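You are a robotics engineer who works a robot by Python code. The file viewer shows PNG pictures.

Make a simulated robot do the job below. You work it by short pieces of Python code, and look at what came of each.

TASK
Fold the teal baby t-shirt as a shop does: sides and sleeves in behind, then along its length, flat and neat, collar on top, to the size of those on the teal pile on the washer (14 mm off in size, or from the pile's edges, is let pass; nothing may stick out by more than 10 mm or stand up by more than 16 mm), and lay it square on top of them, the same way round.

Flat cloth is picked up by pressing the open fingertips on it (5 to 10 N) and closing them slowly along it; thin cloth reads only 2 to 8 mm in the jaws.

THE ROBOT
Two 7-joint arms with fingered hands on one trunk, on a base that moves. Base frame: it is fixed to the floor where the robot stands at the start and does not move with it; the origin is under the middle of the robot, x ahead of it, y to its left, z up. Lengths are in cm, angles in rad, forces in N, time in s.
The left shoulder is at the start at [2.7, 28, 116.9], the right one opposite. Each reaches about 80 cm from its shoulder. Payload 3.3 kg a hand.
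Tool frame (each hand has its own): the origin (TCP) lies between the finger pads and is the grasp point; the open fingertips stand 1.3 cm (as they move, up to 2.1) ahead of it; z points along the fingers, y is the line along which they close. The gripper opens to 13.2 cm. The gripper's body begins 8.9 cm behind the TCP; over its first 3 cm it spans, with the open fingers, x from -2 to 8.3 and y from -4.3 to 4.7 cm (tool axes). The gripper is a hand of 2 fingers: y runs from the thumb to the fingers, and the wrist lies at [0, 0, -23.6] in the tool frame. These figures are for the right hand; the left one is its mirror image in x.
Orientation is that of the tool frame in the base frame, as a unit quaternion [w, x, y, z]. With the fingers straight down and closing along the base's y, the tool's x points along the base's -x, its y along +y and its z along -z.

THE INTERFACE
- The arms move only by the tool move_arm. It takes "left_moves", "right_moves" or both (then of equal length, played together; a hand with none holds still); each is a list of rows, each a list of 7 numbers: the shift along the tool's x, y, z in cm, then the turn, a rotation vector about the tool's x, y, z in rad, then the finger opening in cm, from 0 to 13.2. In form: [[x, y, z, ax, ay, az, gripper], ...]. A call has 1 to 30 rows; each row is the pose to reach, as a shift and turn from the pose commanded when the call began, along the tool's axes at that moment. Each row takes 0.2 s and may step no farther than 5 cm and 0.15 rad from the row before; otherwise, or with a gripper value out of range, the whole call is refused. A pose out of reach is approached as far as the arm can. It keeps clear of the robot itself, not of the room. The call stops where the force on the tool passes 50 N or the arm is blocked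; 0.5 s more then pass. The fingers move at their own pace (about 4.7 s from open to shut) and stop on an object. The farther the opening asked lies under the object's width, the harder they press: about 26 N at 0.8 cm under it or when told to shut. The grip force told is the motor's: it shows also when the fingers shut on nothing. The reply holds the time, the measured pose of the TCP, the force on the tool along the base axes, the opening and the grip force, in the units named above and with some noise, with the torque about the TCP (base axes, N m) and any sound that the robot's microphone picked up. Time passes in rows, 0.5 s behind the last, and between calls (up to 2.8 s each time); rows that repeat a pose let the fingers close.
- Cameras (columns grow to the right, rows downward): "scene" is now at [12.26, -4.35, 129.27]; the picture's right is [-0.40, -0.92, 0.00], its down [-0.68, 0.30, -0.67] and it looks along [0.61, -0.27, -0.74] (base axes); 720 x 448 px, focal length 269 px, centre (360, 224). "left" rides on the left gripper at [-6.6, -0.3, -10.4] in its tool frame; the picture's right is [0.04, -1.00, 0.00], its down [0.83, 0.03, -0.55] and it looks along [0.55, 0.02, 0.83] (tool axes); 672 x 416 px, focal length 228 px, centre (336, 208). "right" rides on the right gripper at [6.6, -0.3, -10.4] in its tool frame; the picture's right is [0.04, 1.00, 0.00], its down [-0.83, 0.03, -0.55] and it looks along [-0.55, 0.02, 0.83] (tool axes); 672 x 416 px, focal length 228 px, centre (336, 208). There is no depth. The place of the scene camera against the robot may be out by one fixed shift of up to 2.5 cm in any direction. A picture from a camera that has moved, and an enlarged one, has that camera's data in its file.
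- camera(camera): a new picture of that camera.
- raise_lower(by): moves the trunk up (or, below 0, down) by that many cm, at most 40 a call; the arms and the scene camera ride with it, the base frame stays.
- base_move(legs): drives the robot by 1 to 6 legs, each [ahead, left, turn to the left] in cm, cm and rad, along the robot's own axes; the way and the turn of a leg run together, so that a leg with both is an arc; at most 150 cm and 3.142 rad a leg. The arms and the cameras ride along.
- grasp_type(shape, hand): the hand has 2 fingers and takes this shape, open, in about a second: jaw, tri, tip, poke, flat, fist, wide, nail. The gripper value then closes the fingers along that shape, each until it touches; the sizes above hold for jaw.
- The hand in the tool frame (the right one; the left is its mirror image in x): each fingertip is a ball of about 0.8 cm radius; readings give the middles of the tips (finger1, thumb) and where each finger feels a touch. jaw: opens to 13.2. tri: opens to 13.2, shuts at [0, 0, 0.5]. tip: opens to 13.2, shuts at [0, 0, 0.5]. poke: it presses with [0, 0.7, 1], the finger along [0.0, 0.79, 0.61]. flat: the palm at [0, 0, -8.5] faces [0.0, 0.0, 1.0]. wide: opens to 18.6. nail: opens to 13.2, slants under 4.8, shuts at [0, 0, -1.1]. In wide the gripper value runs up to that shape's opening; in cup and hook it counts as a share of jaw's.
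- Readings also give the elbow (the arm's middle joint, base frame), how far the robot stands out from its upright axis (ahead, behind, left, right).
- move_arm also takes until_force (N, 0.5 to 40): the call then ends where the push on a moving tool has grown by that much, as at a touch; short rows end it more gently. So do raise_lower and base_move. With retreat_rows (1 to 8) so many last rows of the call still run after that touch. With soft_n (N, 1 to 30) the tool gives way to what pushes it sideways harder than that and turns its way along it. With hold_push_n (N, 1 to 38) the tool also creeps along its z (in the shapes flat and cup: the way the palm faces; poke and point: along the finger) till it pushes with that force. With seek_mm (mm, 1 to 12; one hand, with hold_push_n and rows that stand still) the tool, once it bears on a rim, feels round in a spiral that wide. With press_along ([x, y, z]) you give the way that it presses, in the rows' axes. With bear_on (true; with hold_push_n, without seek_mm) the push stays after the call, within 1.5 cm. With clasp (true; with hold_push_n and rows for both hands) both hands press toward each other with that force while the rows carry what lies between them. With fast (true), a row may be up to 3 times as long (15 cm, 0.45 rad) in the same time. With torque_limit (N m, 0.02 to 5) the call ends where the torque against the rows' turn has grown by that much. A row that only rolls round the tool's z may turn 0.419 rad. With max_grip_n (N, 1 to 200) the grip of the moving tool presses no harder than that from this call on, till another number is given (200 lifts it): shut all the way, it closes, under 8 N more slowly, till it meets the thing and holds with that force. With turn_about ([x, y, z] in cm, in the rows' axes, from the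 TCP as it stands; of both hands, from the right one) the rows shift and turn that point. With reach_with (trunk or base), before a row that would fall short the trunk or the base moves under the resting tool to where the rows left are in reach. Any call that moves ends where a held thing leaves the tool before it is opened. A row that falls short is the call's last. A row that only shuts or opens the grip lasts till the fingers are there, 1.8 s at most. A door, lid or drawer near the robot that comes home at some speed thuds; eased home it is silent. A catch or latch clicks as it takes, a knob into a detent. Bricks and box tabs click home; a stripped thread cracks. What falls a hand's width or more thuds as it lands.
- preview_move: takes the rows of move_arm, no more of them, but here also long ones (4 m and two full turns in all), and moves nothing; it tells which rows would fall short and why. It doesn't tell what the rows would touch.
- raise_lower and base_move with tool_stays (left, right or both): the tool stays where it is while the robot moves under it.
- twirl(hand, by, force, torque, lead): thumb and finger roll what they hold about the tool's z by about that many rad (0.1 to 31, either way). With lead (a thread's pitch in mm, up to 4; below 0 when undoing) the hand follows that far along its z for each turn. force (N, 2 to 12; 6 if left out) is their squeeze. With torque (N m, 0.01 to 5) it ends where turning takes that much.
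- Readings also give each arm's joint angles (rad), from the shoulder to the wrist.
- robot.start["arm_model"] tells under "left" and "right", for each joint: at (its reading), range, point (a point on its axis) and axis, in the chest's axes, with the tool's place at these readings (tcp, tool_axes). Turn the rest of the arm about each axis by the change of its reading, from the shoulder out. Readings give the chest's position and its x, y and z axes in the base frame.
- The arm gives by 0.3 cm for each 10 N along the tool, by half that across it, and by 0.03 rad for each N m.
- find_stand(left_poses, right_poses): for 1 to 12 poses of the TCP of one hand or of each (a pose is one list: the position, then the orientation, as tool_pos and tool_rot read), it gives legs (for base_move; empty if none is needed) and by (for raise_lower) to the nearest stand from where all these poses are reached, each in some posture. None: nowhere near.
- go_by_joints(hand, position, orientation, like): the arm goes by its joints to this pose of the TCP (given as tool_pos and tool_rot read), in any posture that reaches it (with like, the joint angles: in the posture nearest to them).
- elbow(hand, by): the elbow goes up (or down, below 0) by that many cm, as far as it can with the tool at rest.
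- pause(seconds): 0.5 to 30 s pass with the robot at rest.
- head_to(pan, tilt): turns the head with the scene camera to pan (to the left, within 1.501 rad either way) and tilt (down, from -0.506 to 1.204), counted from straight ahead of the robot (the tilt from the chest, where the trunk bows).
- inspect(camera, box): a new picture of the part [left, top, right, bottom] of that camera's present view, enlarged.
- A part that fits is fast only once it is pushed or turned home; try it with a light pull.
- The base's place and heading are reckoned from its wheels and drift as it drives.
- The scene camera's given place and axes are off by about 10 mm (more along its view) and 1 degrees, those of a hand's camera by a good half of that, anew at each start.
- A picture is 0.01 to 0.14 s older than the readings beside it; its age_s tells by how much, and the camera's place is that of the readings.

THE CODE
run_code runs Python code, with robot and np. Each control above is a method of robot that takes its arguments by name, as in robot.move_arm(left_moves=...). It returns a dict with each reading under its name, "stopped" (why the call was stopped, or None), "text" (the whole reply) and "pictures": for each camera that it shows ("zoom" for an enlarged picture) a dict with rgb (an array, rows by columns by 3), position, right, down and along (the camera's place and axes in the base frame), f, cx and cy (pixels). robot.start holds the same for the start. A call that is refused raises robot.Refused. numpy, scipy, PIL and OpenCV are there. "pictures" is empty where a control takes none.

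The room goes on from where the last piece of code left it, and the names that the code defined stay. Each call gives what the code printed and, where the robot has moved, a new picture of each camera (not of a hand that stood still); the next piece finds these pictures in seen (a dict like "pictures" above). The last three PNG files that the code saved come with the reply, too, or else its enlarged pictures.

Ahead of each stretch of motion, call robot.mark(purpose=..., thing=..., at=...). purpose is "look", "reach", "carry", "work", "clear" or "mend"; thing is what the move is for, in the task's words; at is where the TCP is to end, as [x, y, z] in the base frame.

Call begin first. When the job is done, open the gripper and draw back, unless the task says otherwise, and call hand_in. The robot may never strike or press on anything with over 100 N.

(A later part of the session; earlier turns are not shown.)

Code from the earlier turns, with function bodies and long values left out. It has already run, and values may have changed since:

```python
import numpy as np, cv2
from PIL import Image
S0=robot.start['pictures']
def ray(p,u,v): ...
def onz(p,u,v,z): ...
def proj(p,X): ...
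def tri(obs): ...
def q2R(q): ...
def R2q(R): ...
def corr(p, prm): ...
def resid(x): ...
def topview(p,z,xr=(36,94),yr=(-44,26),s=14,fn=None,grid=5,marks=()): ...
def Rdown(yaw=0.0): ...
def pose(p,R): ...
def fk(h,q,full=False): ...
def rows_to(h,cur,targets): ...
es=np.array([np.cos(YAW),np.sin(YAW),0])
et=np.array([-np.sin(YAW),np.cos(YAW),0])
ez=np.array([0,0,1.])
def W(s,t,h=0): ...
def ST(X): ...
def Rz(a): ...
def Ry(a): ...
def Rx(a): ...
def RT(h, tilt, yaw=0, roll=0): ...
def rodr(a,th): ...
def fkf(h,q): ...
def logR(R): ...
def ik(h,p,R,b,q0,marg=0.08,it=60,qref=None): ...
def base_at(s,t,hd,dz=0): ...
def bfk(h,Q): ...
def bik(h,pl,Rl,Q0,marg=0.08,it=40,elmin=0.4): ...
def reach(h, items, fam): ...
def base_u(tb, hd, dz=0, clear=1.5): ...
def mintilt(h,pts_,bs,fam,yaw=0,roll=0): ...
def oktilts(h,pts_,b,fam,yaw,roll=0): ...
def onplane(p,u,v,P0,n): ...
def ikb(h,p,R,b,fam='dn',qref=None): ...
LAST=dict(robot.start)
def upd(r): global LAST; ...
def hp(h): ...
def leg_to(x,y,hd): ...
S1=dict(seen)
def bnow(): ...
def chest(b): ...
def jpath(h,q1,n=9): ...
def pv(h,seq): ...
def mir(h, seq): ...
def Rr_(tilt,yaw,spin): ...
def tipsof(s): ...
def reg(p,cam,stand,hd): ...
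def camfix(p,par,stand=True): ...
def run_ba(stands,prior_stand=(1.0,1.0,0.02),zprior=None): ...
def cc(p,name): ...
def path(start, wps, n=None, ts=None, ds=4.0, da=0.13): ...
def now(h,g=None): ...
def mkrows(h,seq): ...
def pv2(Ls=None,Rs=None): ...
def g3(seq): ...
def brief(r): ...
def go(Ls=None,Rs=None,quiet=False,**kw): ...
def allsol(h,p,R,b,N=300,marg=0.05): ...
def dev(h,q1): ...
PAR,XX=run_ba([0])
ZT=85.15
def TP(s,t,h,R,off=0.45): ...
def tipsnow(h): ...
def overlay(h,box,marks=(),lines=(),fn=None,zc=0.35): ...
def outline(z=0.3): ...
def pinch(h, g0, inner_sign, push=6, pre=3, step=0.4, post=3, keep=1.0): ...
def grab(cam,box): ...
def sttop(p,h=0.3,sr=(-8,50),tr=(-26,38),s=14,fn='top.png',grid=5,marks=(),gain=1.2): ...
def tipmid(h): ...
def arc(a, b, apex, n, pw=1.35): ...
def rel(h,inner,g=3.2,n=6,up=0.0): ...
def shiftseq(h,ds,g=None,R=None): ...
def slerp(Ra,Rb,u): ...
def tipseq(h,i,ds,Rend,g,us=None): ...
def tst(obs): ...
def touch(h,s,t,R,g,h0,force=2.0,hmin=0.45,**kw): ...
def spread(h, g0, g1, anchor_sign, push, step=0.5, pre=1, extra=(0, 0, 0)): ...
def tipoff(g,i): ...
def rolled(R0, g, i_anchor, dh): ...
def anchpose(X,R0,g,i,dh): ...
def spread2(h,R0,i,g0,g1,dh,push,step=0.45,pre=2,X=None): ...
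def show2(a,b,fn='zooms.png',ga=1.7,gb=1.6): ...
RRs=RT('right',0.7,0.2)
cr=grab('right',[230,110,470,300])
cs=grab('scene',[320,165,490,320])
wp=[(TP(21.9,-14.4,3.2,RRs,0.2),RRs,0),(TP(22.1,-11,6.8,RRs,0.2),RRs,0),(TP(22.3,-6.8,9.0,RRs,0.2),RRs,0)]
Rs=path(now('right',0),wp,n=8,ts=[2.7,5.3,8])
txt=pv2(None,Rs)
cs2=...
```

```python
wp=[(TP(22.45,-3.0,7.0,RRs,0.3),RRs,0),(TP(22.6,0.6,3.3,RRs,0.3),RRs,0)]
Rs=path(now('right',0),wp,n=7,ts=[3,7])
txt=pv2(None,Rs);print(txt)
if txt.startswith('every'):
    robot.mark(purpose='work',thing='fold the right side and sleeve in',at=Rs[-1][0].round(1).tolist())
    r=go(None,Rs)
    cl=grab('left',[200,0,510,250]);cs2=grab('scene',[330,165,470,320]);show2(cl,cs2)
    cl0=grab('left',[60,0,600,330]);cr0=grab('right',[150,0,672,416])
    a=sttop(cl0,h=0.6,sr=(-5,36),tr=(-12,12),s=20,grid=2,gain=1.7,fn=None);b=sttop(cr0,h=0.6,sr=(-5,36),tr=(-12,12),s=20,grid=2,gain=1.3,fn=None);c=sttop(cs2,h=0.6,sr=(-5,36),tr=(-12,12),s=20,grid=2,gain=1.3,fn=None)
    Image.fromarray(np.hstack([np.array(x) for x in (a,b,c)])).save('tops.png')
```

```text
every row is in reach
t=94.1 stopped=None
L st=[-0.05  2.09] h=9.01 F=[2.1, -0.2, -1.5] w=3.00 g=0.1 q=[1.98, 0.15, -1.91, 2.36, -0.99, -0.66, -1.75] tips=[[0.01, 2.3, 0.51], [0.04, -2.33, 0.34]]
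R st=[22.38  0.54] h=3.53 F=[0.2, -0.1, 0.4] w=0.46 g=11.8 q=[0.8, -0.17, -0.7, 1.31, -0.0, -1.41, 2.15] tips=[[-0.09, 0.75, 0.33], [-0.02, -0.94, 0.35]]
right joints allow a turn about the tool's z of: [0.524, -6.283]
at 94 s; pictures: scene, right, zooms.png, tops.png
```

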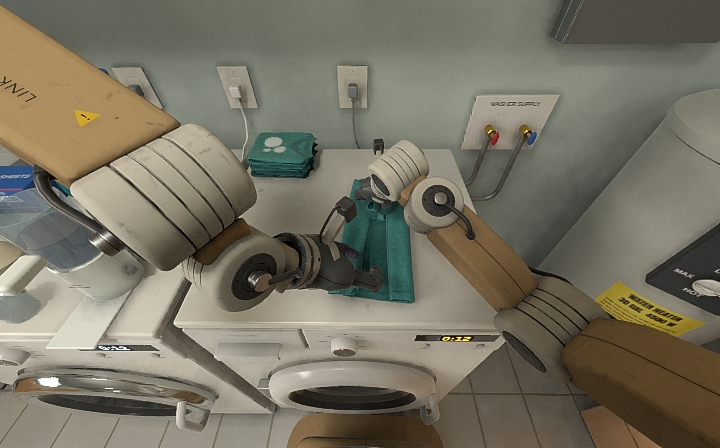

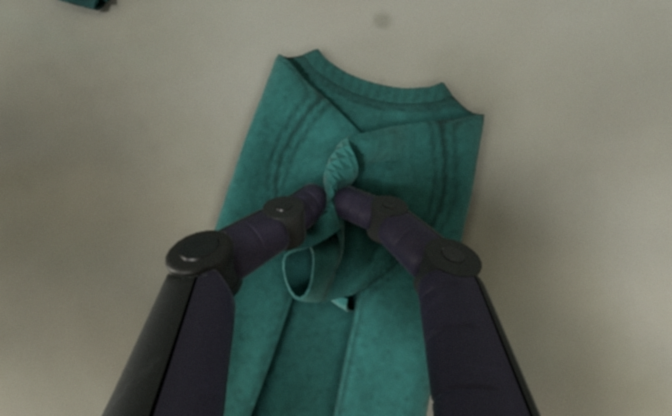

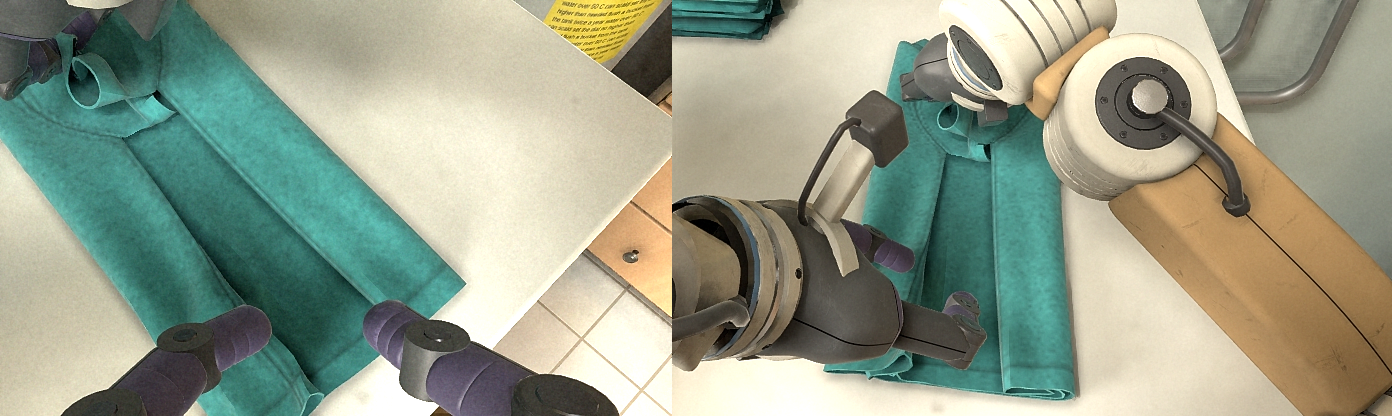

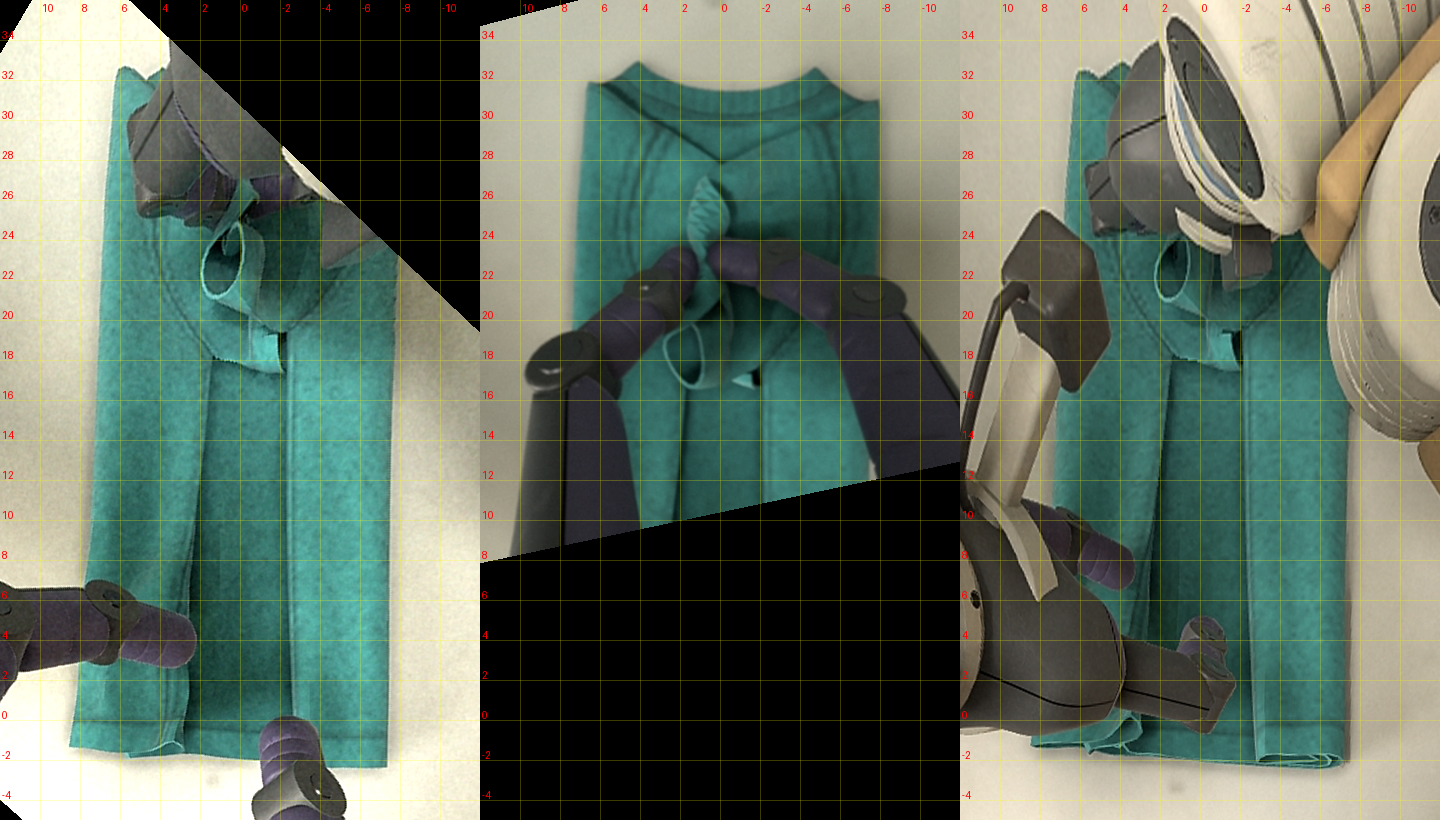

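```python
Rs=path(now('right',0),[(TP(23.2,1.6,3.2,RRs,0.3),RRs,0)],n=3)
txt=pv2(None,Rs);print(txt)
def tops(cs_,h=0.6,sr=(-5,36),tr=(-12,12),s=20,fn='tops.png',marks=()):
    Image.fromarray(np.hstack([np.array(sttop(c,h=h,sr=sr,tr=tr,s=s,grid=2,gain=g,fn=None,marks=marks)) for c,g in cs_])).save(fn)
if txt.startswith('every'):
    robot.mark(purpose='work',thing='fold the right side and sleeve in',at=Rs[-1][0].round(1).tolist())
    r=go(None,Rs)
    cl=grab('left',[160,0,330,110]);cr=grab('right',[230,110,450,330]);show2(cl,cr,gb=1.5)
    cl0=grab('left',[60,0,600,330]);cr0=grab('right',[150,0,672,416]);cs2=grab('scene',[330,165,470,320])
    tops([(cl0,1.7),(cr0,1.3),(cs2,1.3)])
```

```text
every row is in reach
t=95.1 stopped=None
L st=[-0.05  2.09] h=9.01 F=[2.0, -0.2, -1.4] w=3.00 g=0.1 q=[1.98, 0.15, -1.91, 2.36, -0.99, -0.66, -1.75] tips=[[0.01, 2.3, 0.51], [0.04, -2.33, 0.34]]
R st=[22.96  1.54] h=3.40 F=[0.1, 0.2, 0.5] w=0.46 g=11.9 q=[0.83, -0.2, -0.71, 1.24, 0.01, -1.38, 2.15] tips=[[-0.09, 0.75, 0.33], [-0.02, -0.94, 0.35]]
right joints allow a turn about the tool's z of: [0.175, -6.283]
at 95 s; pictures: scene, right, zooms.png, tops.png
```

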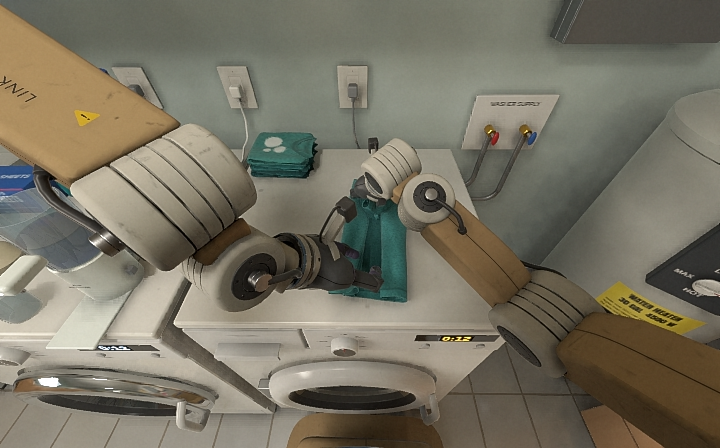

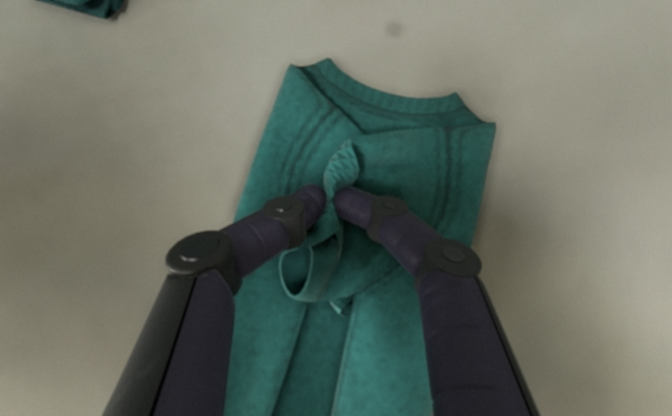

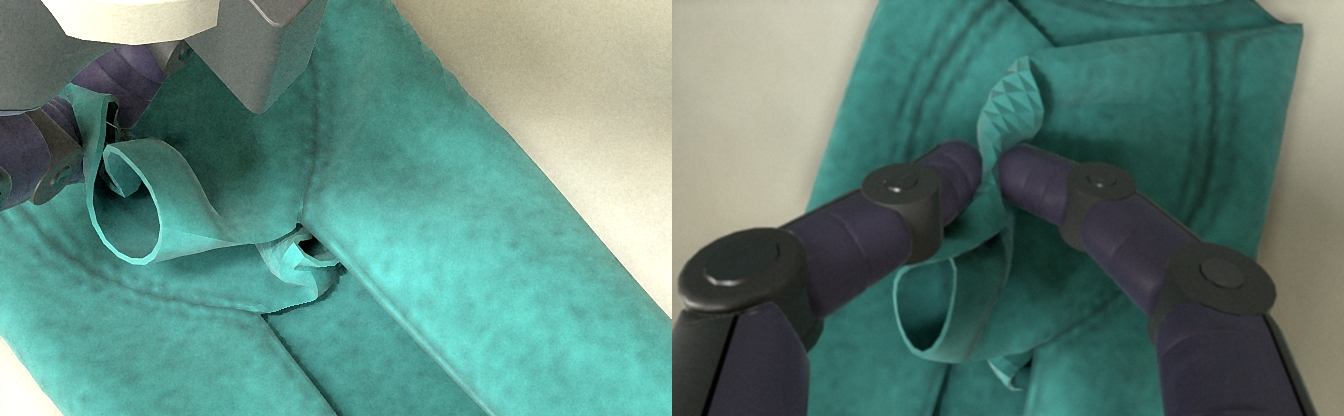

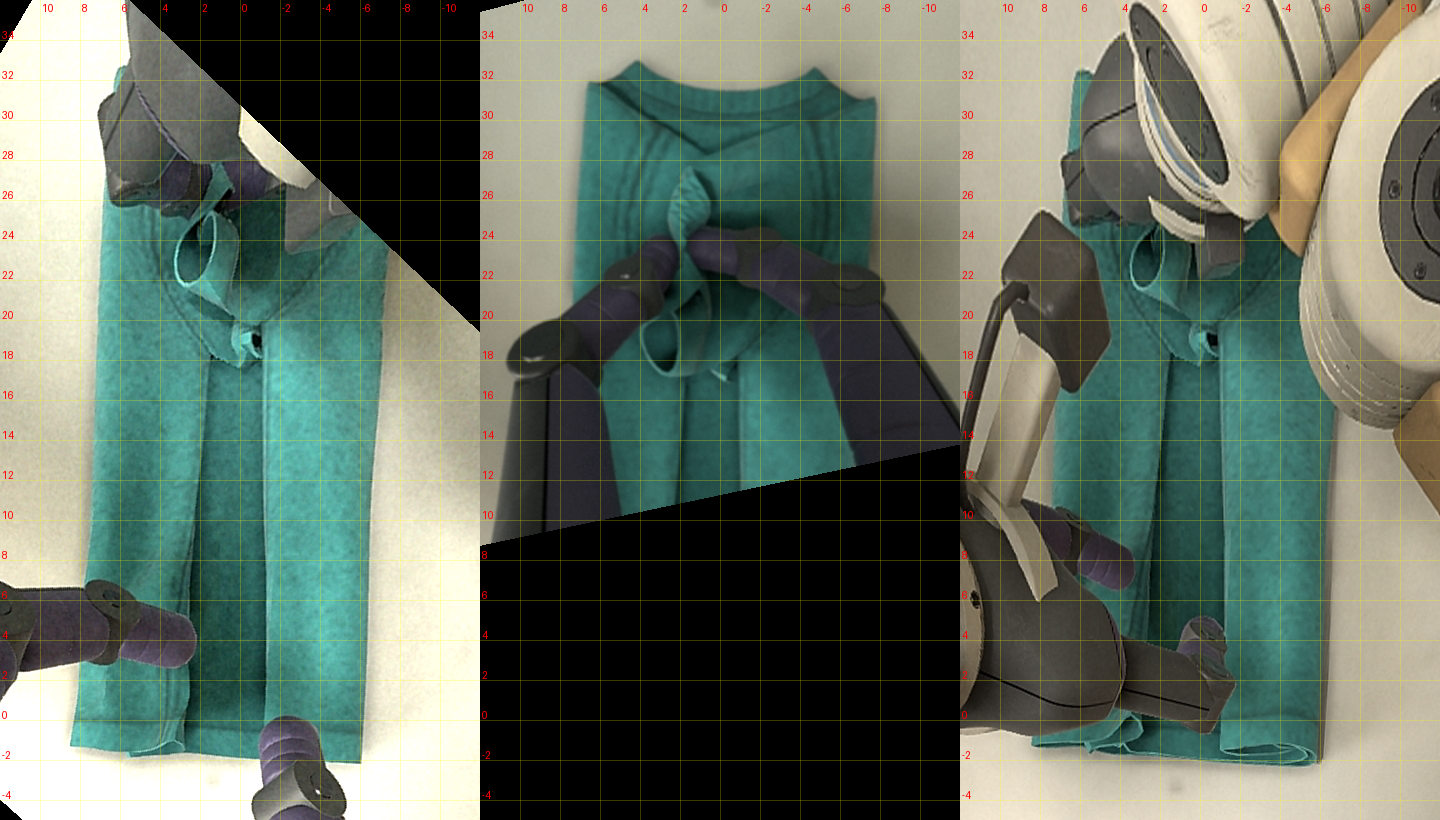

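```python
def release(h,i,Rend,g=3.0,n=6,d=(0,0,0)):
    X=tipsnow(h)[i];p,R=hp(h);seq=[];tp0=np.array(LAST[h+'_fingertips'][i])
    for k in range(1,n+1):
        Rk=slerp(R,Rend,k/n);gg=min(g,0.56*k);u=k/n
        tp=tipoff(gg,i)+(tp0-tipoff(0,i))*(1-u)
        seq.append((X+u*(d[0]*es+d[1]*et+d[2]*ez)-Rk@tp,Rk,g))
    return seq
for Re in (RT('right',0.72,0.35),RT('right',0.75,0.5),RT('right',0.8,0.6)):
    Rs=release('right',0,Re)
    txt=pv2(None,Rs);print(txt[:150])
    if txt.startswith('every'):
        robot.mark(purpose='clear',thing='right sleeve of the teal t-shirt',at=Rs[-1][0].round(1).tolist())
        r=go(None,Rs)
        cl=grab('left',[160,0,330,110]);cr=grab('right',[250,110,470,330]);show2(cl,cr,gb=1.5);break
```

```text
every row is in reach
t=96.6 stopped=None
L st=[-0.05  2.08] h=9.02 F=[2.0, -0.1, -1.4] w=3.00 g=0.0 q=[1.98, 0.15, -1.91, 2.36, -0.99, -0.67, -1.75] tips=[[0.01, 2.3, 0.51], [0.04, -2.33, 0.34]]
R st=[22.16  2.77] h=3.45 F=[0.2, 0.2, 0.3] w=2.98 g=0.0 q=[0.78, -0.2, -0.61, 1.3, -0.16, -1.33, 2.1] tips=[[-0.05, 2.31, 0.45], [-0.01, -2.47, 0.49]]
right joints allow a turn about the tool's z of: [0.0, -6.283]
at 97 s; pictures: scene, right, zooms.png
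```

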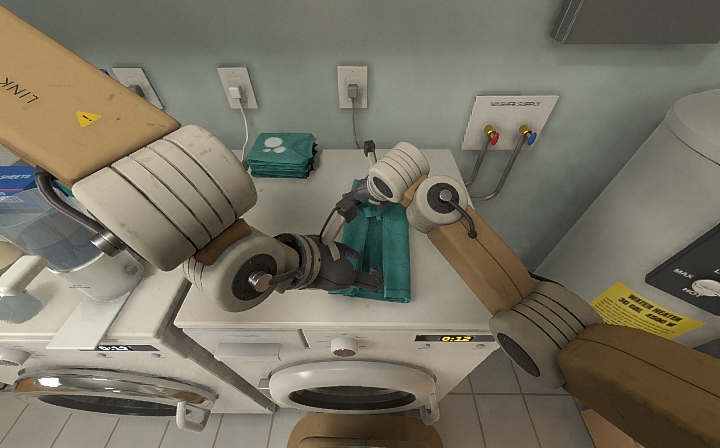

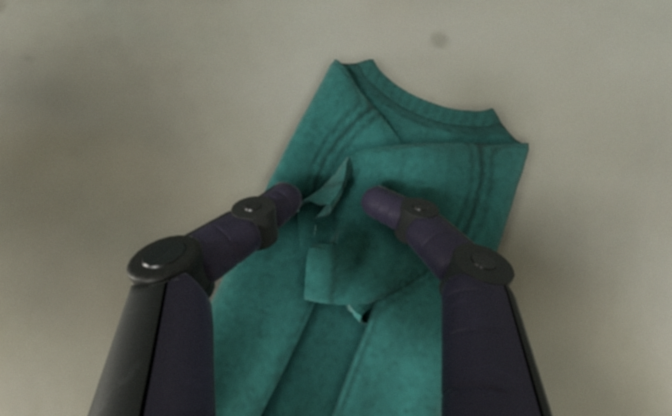

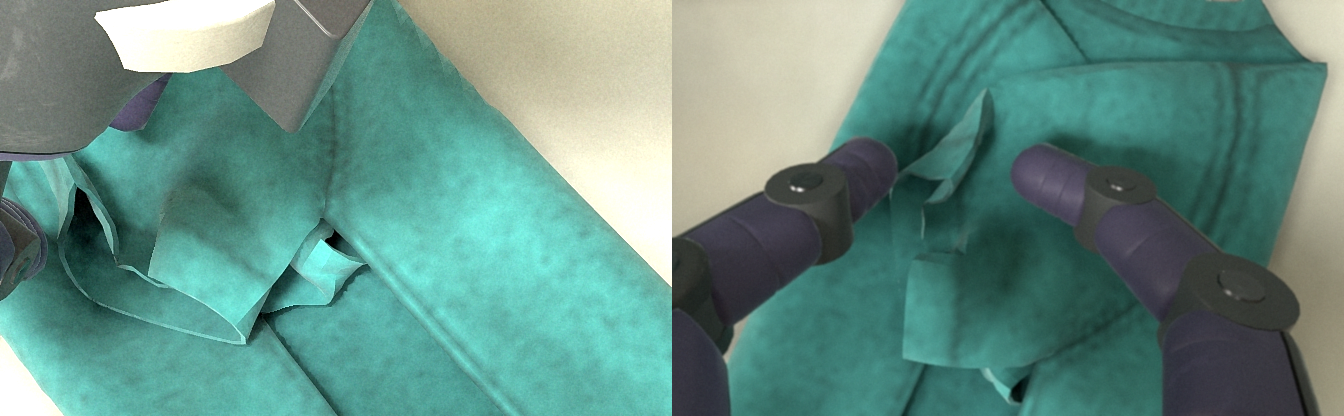

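```python
cl0=grab('left',[60,0,600,330]);cr0=grab('right',[150,0,672,416]);cs2=grab('scene',[330,165,470,320])
tops([(cl0,1.7),(cr0,1.3),(cs2,1.3)])
print('inner tip',tst([(cl,246,343),(cr,231,359)]))
print('cuff top',tst([(cl,150,280),(cr,235,258)]))
print('armpit',tst([(cl,325,220),(cr,378,358)]))
print('corner',tst([(cl,115,262),(cr,252,203)]))
print('corner2',tst([(cl,62,235),(cr,219,190)]))
cs3=grab('scene',[320,280,425,310]);Image.fromarray(np.clip(cs3['rgb']*1.5,0,255).astype('u1')).save('hem.png')
```

```text
inner tip (array([16.83,  2.36,  1.68]), array([0.04, 0.04]))
cuff top (array([19.59,  3.22,  2.05]), array([0.15, 0.15]))
armpit (array([18.4 , -1.51,  1.57]), array([0.12, 0.12]))
corner (array([21.3 ,  3.49,  1.46]), array([0.08, 0.08]))
corner2 (array([21.19,  4.18,  2.9 ]), array([0.23, 0.23]))
at 97 s; pictures: tops.png, hem.png
```

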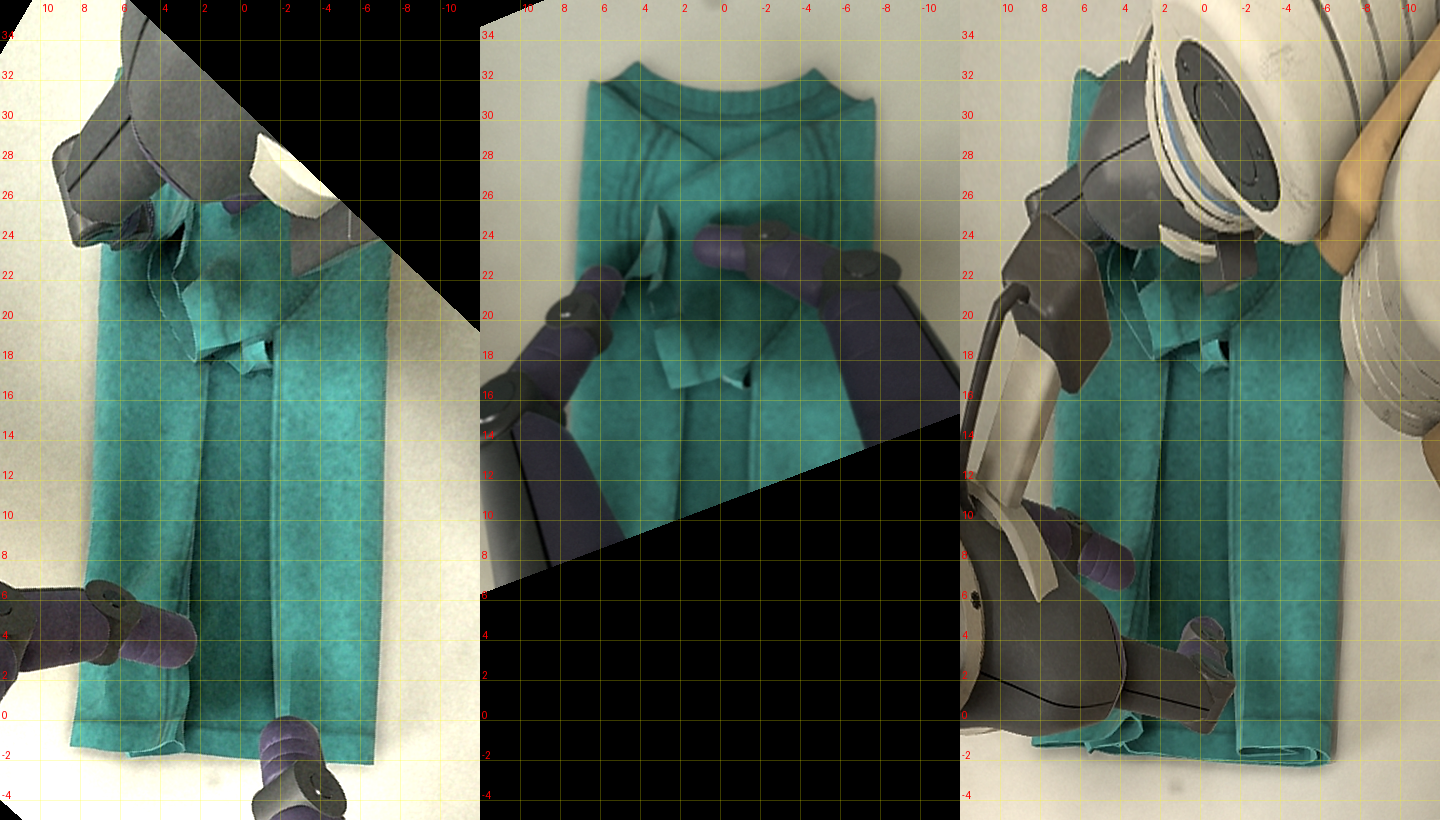

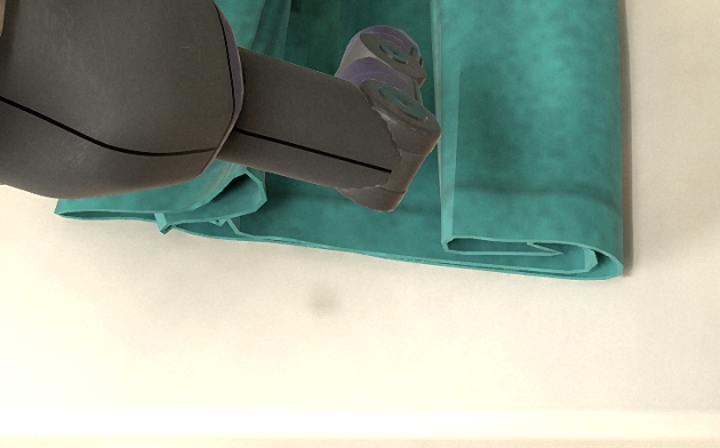

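```python
cLf=cc(robot.camera(camera='left')['pictures']['left'],'left');cSf=cc(robot.camera(camera='scene')['pictures']['scene'],'scene')
cs4=grab('scene',[160,290,540,440])
a=sttop(cs4,h=0,sr=(-16,4),tr=(-28,40),s=18,grid=2,fn=None);b=sttop([cLf,cl0],h=0,sr=(-16,4),tr=(-28,40),s=18,grid=2,gain=1.3,fn=None)
Image.fromarray(np.vstack([np.array(a),np.array(b)])).save('edge.png')
Rpark=RT('right',0.7,0.3)
for y0,y1 in ((-1.62,0.04),(-1.97,-0.31),(-1.8,-0.14)):
  for t0_,t1_ in ((0.5,0.4),(0.6,0.55),(0.35,0.25)):
    seq=[(W(8,-2,7),RT('left',0.6,(y0-0.7)/2),8),(W(11,-4,5),RT('left',t0_,y0),8),(W(11,-4,1.4),RT('left',t0_,y0),8)]
    for u in (0.25,0.5,0.75,1): seq.append((W(11-10*u,-4+11.5*u,1.4),RT('left',t0_+(t1_-t0_)*u,y0+(y1-y0)*u),8))
    Rs=[(W(20,-8,9),RT('right',0.7,0.35),3)]+[(W(15,-22,12),Rpark,3)]*7
    print(y0,t0_,t1_,pv2([now('left',3)]+seq,Rs)[:160])
```

```text
-1.62 0.5 0.4 right hand would fall short: row 1 (row 1: the arm would meet the robot's body; short by 2.4 cm and 0.0 rad; another posture of the arm reaches the last pose; w
-1.62 0.6 0.55 right hand would fall short: row 1 (row 1: the arm would meet the robot's body; short by 2.4 cm and 0.0 rad; another posture of the arm reaches the last pose; w
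-1.62 0.35 0.25 right hand would fall short: row 1 (row 1: the arm would meet the robot's body; short by 2.4 cm and 0.0 rad; another posture of the arm reaches the last pose; w
-1.97 0.5 0.4 left hand would fall short: row 3, 4, 5 (row 3: joint 3, 7 at its end (1 is at the shoulder); short by 1.1 cm and 0.175 rad; another posture of the arm reaches 
-1.97 0.6 0.55 left hand would fall short: row 3, 4, 5 (row 3: joint 3, 7 at its end (1 is at the shoulder); short by 1.0 cm and 0.157 rad; another posture of the arm reaches 
-1.97 0.35 0.25 left hand would fall short: row 3, 4, 5 (row 3: joint 3, 7 at its end (1 is at the shoulder); short by 1.2 cm and 0.192 rad; another posture of the arm reaches 
-1.8 0.5 0.4 left hand would fall short: row 4 (row 4: joint 3, 7 at its end (1 is at the shoulder); short by 3.7 cm and 0.0 rad; another posture of the arm reaches the last
-1.8 0.6 0.55 left hand would fall short: row 4 (row 4: joint 3, 7 at its end (1 is at the shoulder); short by 3.1 cm and 0.0 rad; another posture of the arm reaches the last
-1.8 0.35 0.25 left hand would fall short: row 4 (row 4: joint 3, 7 at its end (1 is at the shoulder); short by 3.5 cm and 0.035 rad; another posture of the arm reaches the la
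at 97 s; pictures: scene, edge.png
```

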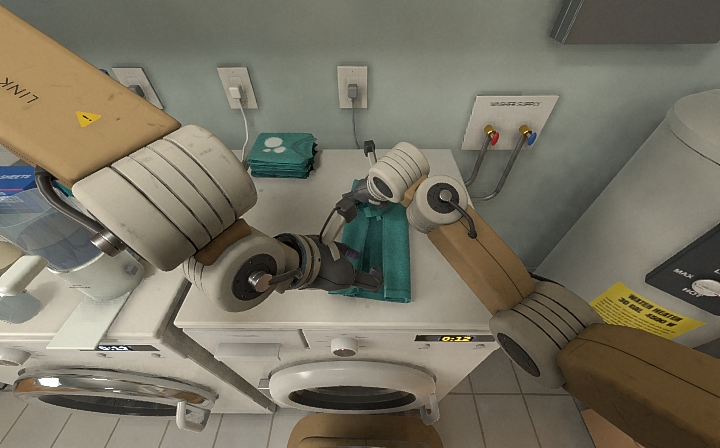

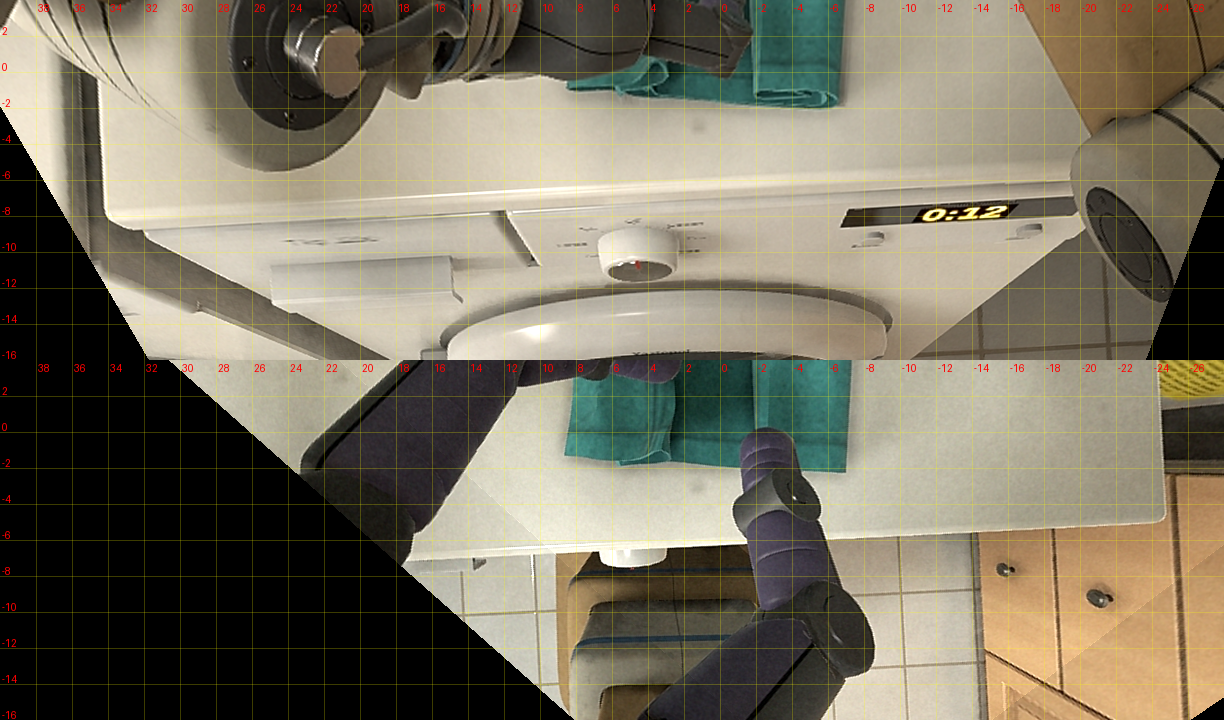

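```python
EDGE=lambda t:-6.3-0.045*t
def RS(theta,spin,yaw=0): return RT('left',np.pi/2-theta,0.045+yaw)@Rz(spin)
def relpose(p,R,bnew):
    # the pose that is to the present stand what (p,R) is to the stand bnew
    b0=bnow();Rr=Rz(b0[2]-bnew[2]);return (Rr@(p-np.array([bnew[0],bnew[1],bnew[3]]))+np.array([b0[0],b0[1],b0[3]]),Rr@R)
def stand(s,t,hd,dz=0): X=W(s,t);return (X[0],X[1],hd,dz)
print(ST(bnow()))
tw=[(W(8,-2,7),RT('left',0.6,-1.15)),(W(11,-4,1.4),RT('left',0.55,-1.62)),(W(6,1,1.4),RT('left',0.5,-0.8)),(W(1,6,1.4),RT('left',0.45,0.04)),(W(1,6,6),RT('left',0.45,0.04))]
Rpk=[(W(22,0,8),RT('right',0.7,0.35))]+[(W(15,-24,12),RT('right',0.7,0.2))]*20
for ds,dt,dz in ((-20,-12,0),(-26,-12,0),(-26,-6,0),(-20,-16,0),(-30,-12,0),(-24,-12,-10)):
    B=stand(-35.5+ds,dt,0.12,dz)
    fl=[(W(-12,16,8),RS(0.8,-0.8,0.1)),(W(-14,23,3),RS(0.35,-1.57,0.2)),(W(-8.7,23.5,1),RS(0.3,-1.57,0.2)),(W(-8.5,20,10),RS(0.2,-0.8,0.15)),(W(-8,10,14),RS(0.15,0,0)),(W(-7.8,0,10),RS(0.3,0.8,-0.15)),(W(-7.5,-3,3.5),RS(0.45,1.57,-0.2)),(W(-13,-3,3.5),RS(0.45,1.57,-0.2)),(W(-7.5,1.6,1.2),RS(0.65,1.57,0)),(W(-3,3,22),RS(0.65,1.57,0))]
    C=stand(-39,10,-0.5,0)
    pl=[(W(40,26,24),RS(0.65,1.57,0)),(W(46,26,19),RS(0.65,1.57,0)),(W(35,26,8),RS(0.75,1.57,0))]
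    seq=[hp('left')]+tw+[relpose(p,R,B) for p,R in fl]+[relpose(p,R,C) for p,R in pl]
    print(ds,dt,dz,pv2(g3(seq),g3(Rpk[:len(seq)]))[:260])
```

```text
[-35.58437096  -0.30507077]
-20 -12 0 left hand would fall short: row 8, 9, 10, 14, 15, 16, 17, 18, 19 (row 8: joint 3, 5 at its end (1 is at the shoulder); short by 5.4 cm and 0.628 rad; another posture of the arm reaches the last pose; with reach_with the robot looks for a place from which the r
-26 -12 0 left hand would fall short: row 9, 10, 17, 18, 19 (row 9: joint 3 at its end (1 is at the shoulder); short by 2.0 cm and 0.017 rad; another posture of the arm reaches the last pose; with reach_with the robot looks for a place from which the rows are in reach)
-26 -6 0 left hand would fall short: row 8, 9, 10, 11, 12, 13, 17, 18, 19 (row 8: joint 3, 5 at its end (1 is at the shoulder); short by 3.2 cm and 0.349 rad; another posture of the arm reaches the last pose; with reach_with the robot looks for a place from which the r
-20 -16 0 left hand would fall short: row 8, 9, 10, 11, 12, 13, 14, 15, 16, 17, 18, 19 (row 8: the arm can't take that pose from this posture; short by 4.9 cm and 0.559 rad; another posture of the arm reaches the last pose; with reach_with the robot looks for a place fr
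-30 -12 0 left hand would fall short: row 13, 16, 17, 18, 19 (row 13: joint 3, 7 at its end (1 is at the shoulder); short by 1.1 cm and 0.122 rad; another posture of the arm reaches the last pose; with reach_with the robot looks for a place from which the rows are in re
-24 -12 -10 left hand would fall short: row 8, 9, 10, 11, 12, 17, 18, 19 (row 8: joint 3, 5 at its end (1 is at the shoulder); short by 2.3 cm and 0.244 rad; another posture of the arm reaches the last pose; with reach_with the robot looks for a place from which the rows
at 97 s; pictures: scene
```

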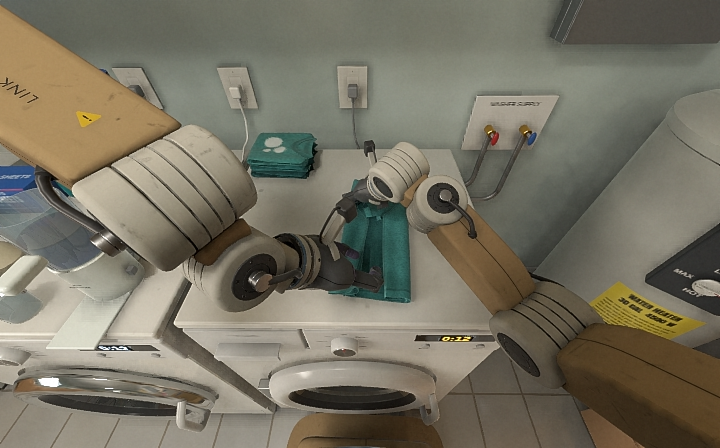

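```python
c0=corr(S0['left'],PAR['left']);c1=corr(S1['left'],PAR['left'])
a=sttop(c0,h=-ZT,sr=(-190,10),tr=(-110,130),s=3.2,grid=20,fn=None);b=sttop(c1,h=-ZT,sr=(-190,10),tr=(-110,130),s=3.2,grid=20,fn=None)
Image.fromarray(np.hstack([np.array(a),np.array(b)])).save('floor.png')
Image.fromarray(S1['left']['rgb'][230:416,180:420]).resize((960,744),Image.BICUBIC).save('basket.png')
def RSr(theta,spin,yaw=0): return RT('right',np.pi/2-theta,0.045+yaw)@Rz(spin)
Lpk=[(W(0,14,12),RT('left',0.6,-0.6))]+[(W(2,30,20),RT('left',0.4,-0.3))]*25
for ds,dt,hd in ((-22,30,0.12),(-27,30,0.12),(-27,24,0.12),(-27,36,0.12),(-32,30,0.12),(-32,24,0.35)):
    B=stand(-35.5+ds,dt,hd,0)
    pre=[(W(22,0,8),RT('right',0.7,0.35)),(W(15,-24,12),RT('right',0.7,0.2))]
    fl=[(W(-12,16,8),RSr(0.8,-0.8,0.1)),(W(-14,23,3),RSr(0.35,-1.57,0.2)),(W(-8.7,23.5,1),RSr(0.3,-1.57,0.2)),(W(-8.5,20,10),RSr(0.2,-0.8,0.15)),(W(-8,10,14),RSr(0.15,0,0)),(W(-7.8,0,10),RSr(0.3,0.7,-0.1)),(W(-7.5,-3,3.5),RSr(0.45,1.2,-0.1)),(W(-13,-3,3.5),RSr(0.45,1.2,-0.1)),(W(-13,0,3.5),RSr(0.55,0,0)),(W(-7.5,1.6,1.2),RSr(0.65,-1.57,0)),(W(-3,3,22),RSr(0.65,-1.57,0))]
    C=stand(-42,24,0.95,0)
    pl=[(W(40,26,24),RSr(0.65,-1.57,0)),(W(46,26,19),RSr(0.65,-1.57,0)),(W(35,26,8),RSr(0.75,-1.57,0))]
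    seq=pre+[relpose(p,R,B) for p,R in fl]+[relpose(p,R,C) for p,R in pl]
    print(ds,dt,hd,pv2(g3(Lpk[:len(seq)]),g3(seq))[:260])
```

```text
-22 30 0.12 right hand would fall short: row 6, 7, 8, 9, 10, 11, 12 (row 6: joint 3, 7 at its end (1 is at the shoulder); short by 2.4 cm and 0.209 rad; another posture of the arm reaches the last pose; with reach_with the robot looks for a place from which the rows are i
-27 30 0.12 right hand would fall short: row 5, 7, 8 (row 5: joint 3, 7 at its end (1 is at the shoulder); short by 0.7 cm and 0.017 rad; another posture of the arm reaches the last pose; with reach_with the robot looks for a place from which the rows are in reach)
-27 24 0.12 right hand would fall short: row 7, 8 (row 7: joint 3, 7 at its end (1 is at the shoulder); short by 4.3 cm and 0.332 rad; another posture of the arm reaches the last pose; with reach_with the robot looks for a place from which the rows are in reach)
-27 36 0.12 right hand would fall short: row 4, 10 (row 4: joint 3, 5 at its end (1 is at the shoulder); short by 1.1 cm and 0.122 rad; another posture of the arm reaches the last pose; with reach_with the robot looks for a place from which the rows are in reach)
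-32 30 0.12 every row is in reach
-32 24 0.35 right hand would fall short: row 7, 8, 9 (row 7: joint 3, 7 at its end (1 is at the shoulder); short by 7.3 cm and 0.576 rad; another posture of the arm reaches the last pose; with reach_with the robot looks for a place from which the rows are in reach)
at 97 s; pictures: scene, floor.png, basket.png
```

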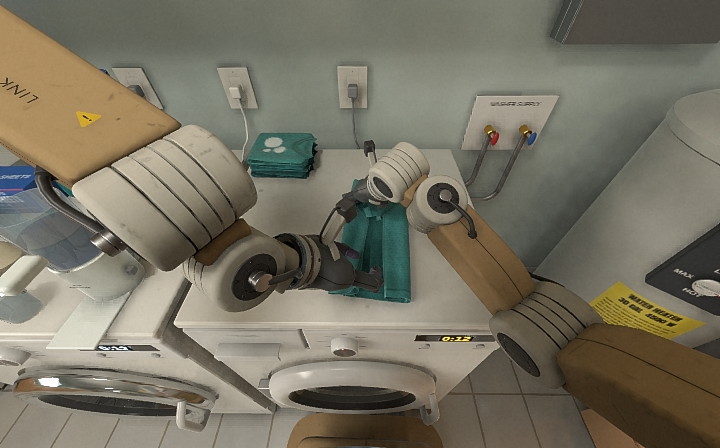

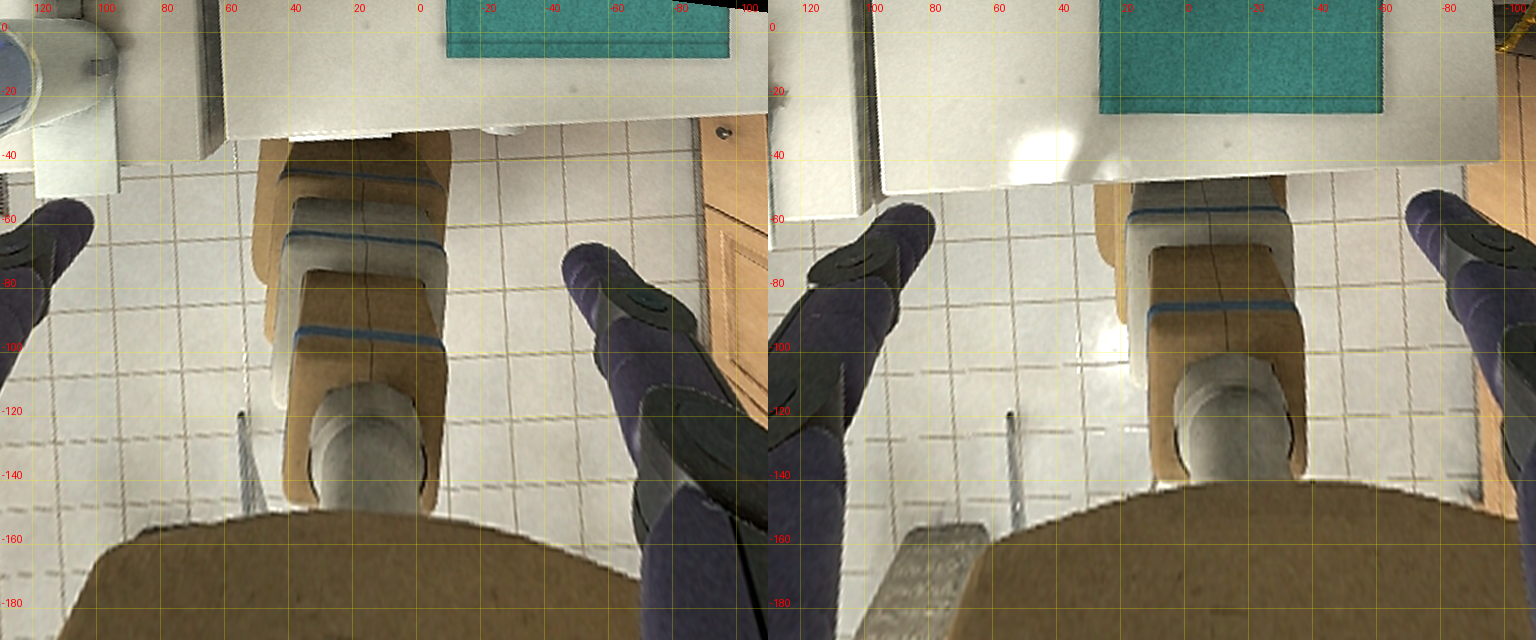

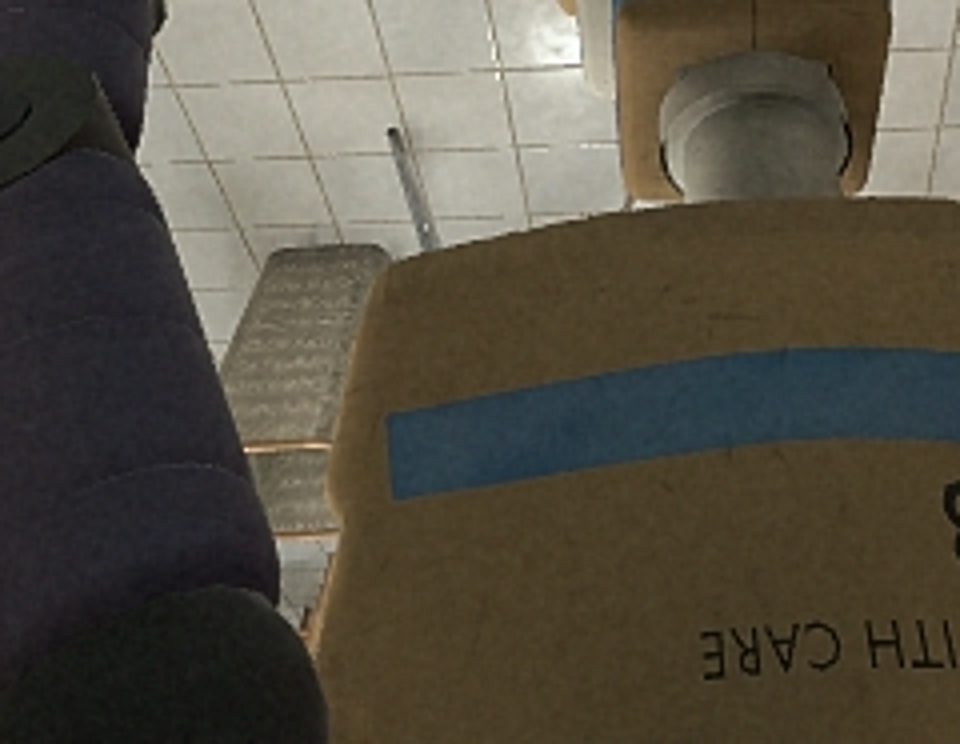

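```python
X=tipsnow('right')[0];print(ST(X),X[2]-ZT)
dR=[(-0.1,0.7,-0.4),(-0.2,1.4,-0.6),(-0.3,2.1,-0.7),(-0.35,2.8,-0.7),(-0.4,3.5,-0.7),(-0.4,4.2,-0.8),(-0.4,4.8,-0.9),(-0.4,5.2,-0.8),(-0.4,5.3,0.6),(-0.6,4.6,2.6),(-1.2,3.0,4.5)]
for Re in (RT('right',0.72,0.35,0.35),RT('right',0.72,0.4,0.45),RT('right',0.7,0.3,0.5)):
    Rs=tipseq('right',0,dR,Re,3.0,[min(1,k/7) for k in range(1,12)])
    txt=pv2(None,Rs);print(txt[:150])
    if txt.startswith('every'):
        robot.mark(purpose='work',thing='smooth the right sleeve flat',at=Rs[-1][0].round(1).tolist())
        r=go(None,Rs)
        cl=grab('left',[130,0,330,120]);cr=grab('right',[230,110,470,330]);show2(cl,cr,gb=1.5)
        cl0=grab('left',[60,0,600,330]);cr0=grab('right',[150,0,672,416]);cs2=grab('scene',[330,165,470,320])
        tops([(cl0,1.7),(cr0,1.3),(cs2,1.3)]);break
```

```text
[23.18412333  0.69220123] 3.064151286698717
every row is in reach
t=99.6 stopped=None
L st=[-0.06  2.07] h=9.01 F=[2.1, -0.2, -1.4] w=3.00 g=0.1 q=[1.98, 0.15, -1.91, 2.36, -0.99, -0.67, -1.75] tips=[[0.01, 2.3, 0.51], [0.04, -2.33, 0.34]]
R st=[21.01  5.54] h=8.63 F=[0.1, 0.3, -0.2] w=2.98 g=0.1 q=[0.74, -0.22, -0.39, 1.44, -0.62, -1.21, 2.54] tips=[[-0.05, 2.31, 0.45], [-0.01, -2.47, 0.49]]
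right joints allow a turn about the tool's z of: [0.0, -6.283]
at 100 s; pictures: scene, right, zooms.png, tops.png
```

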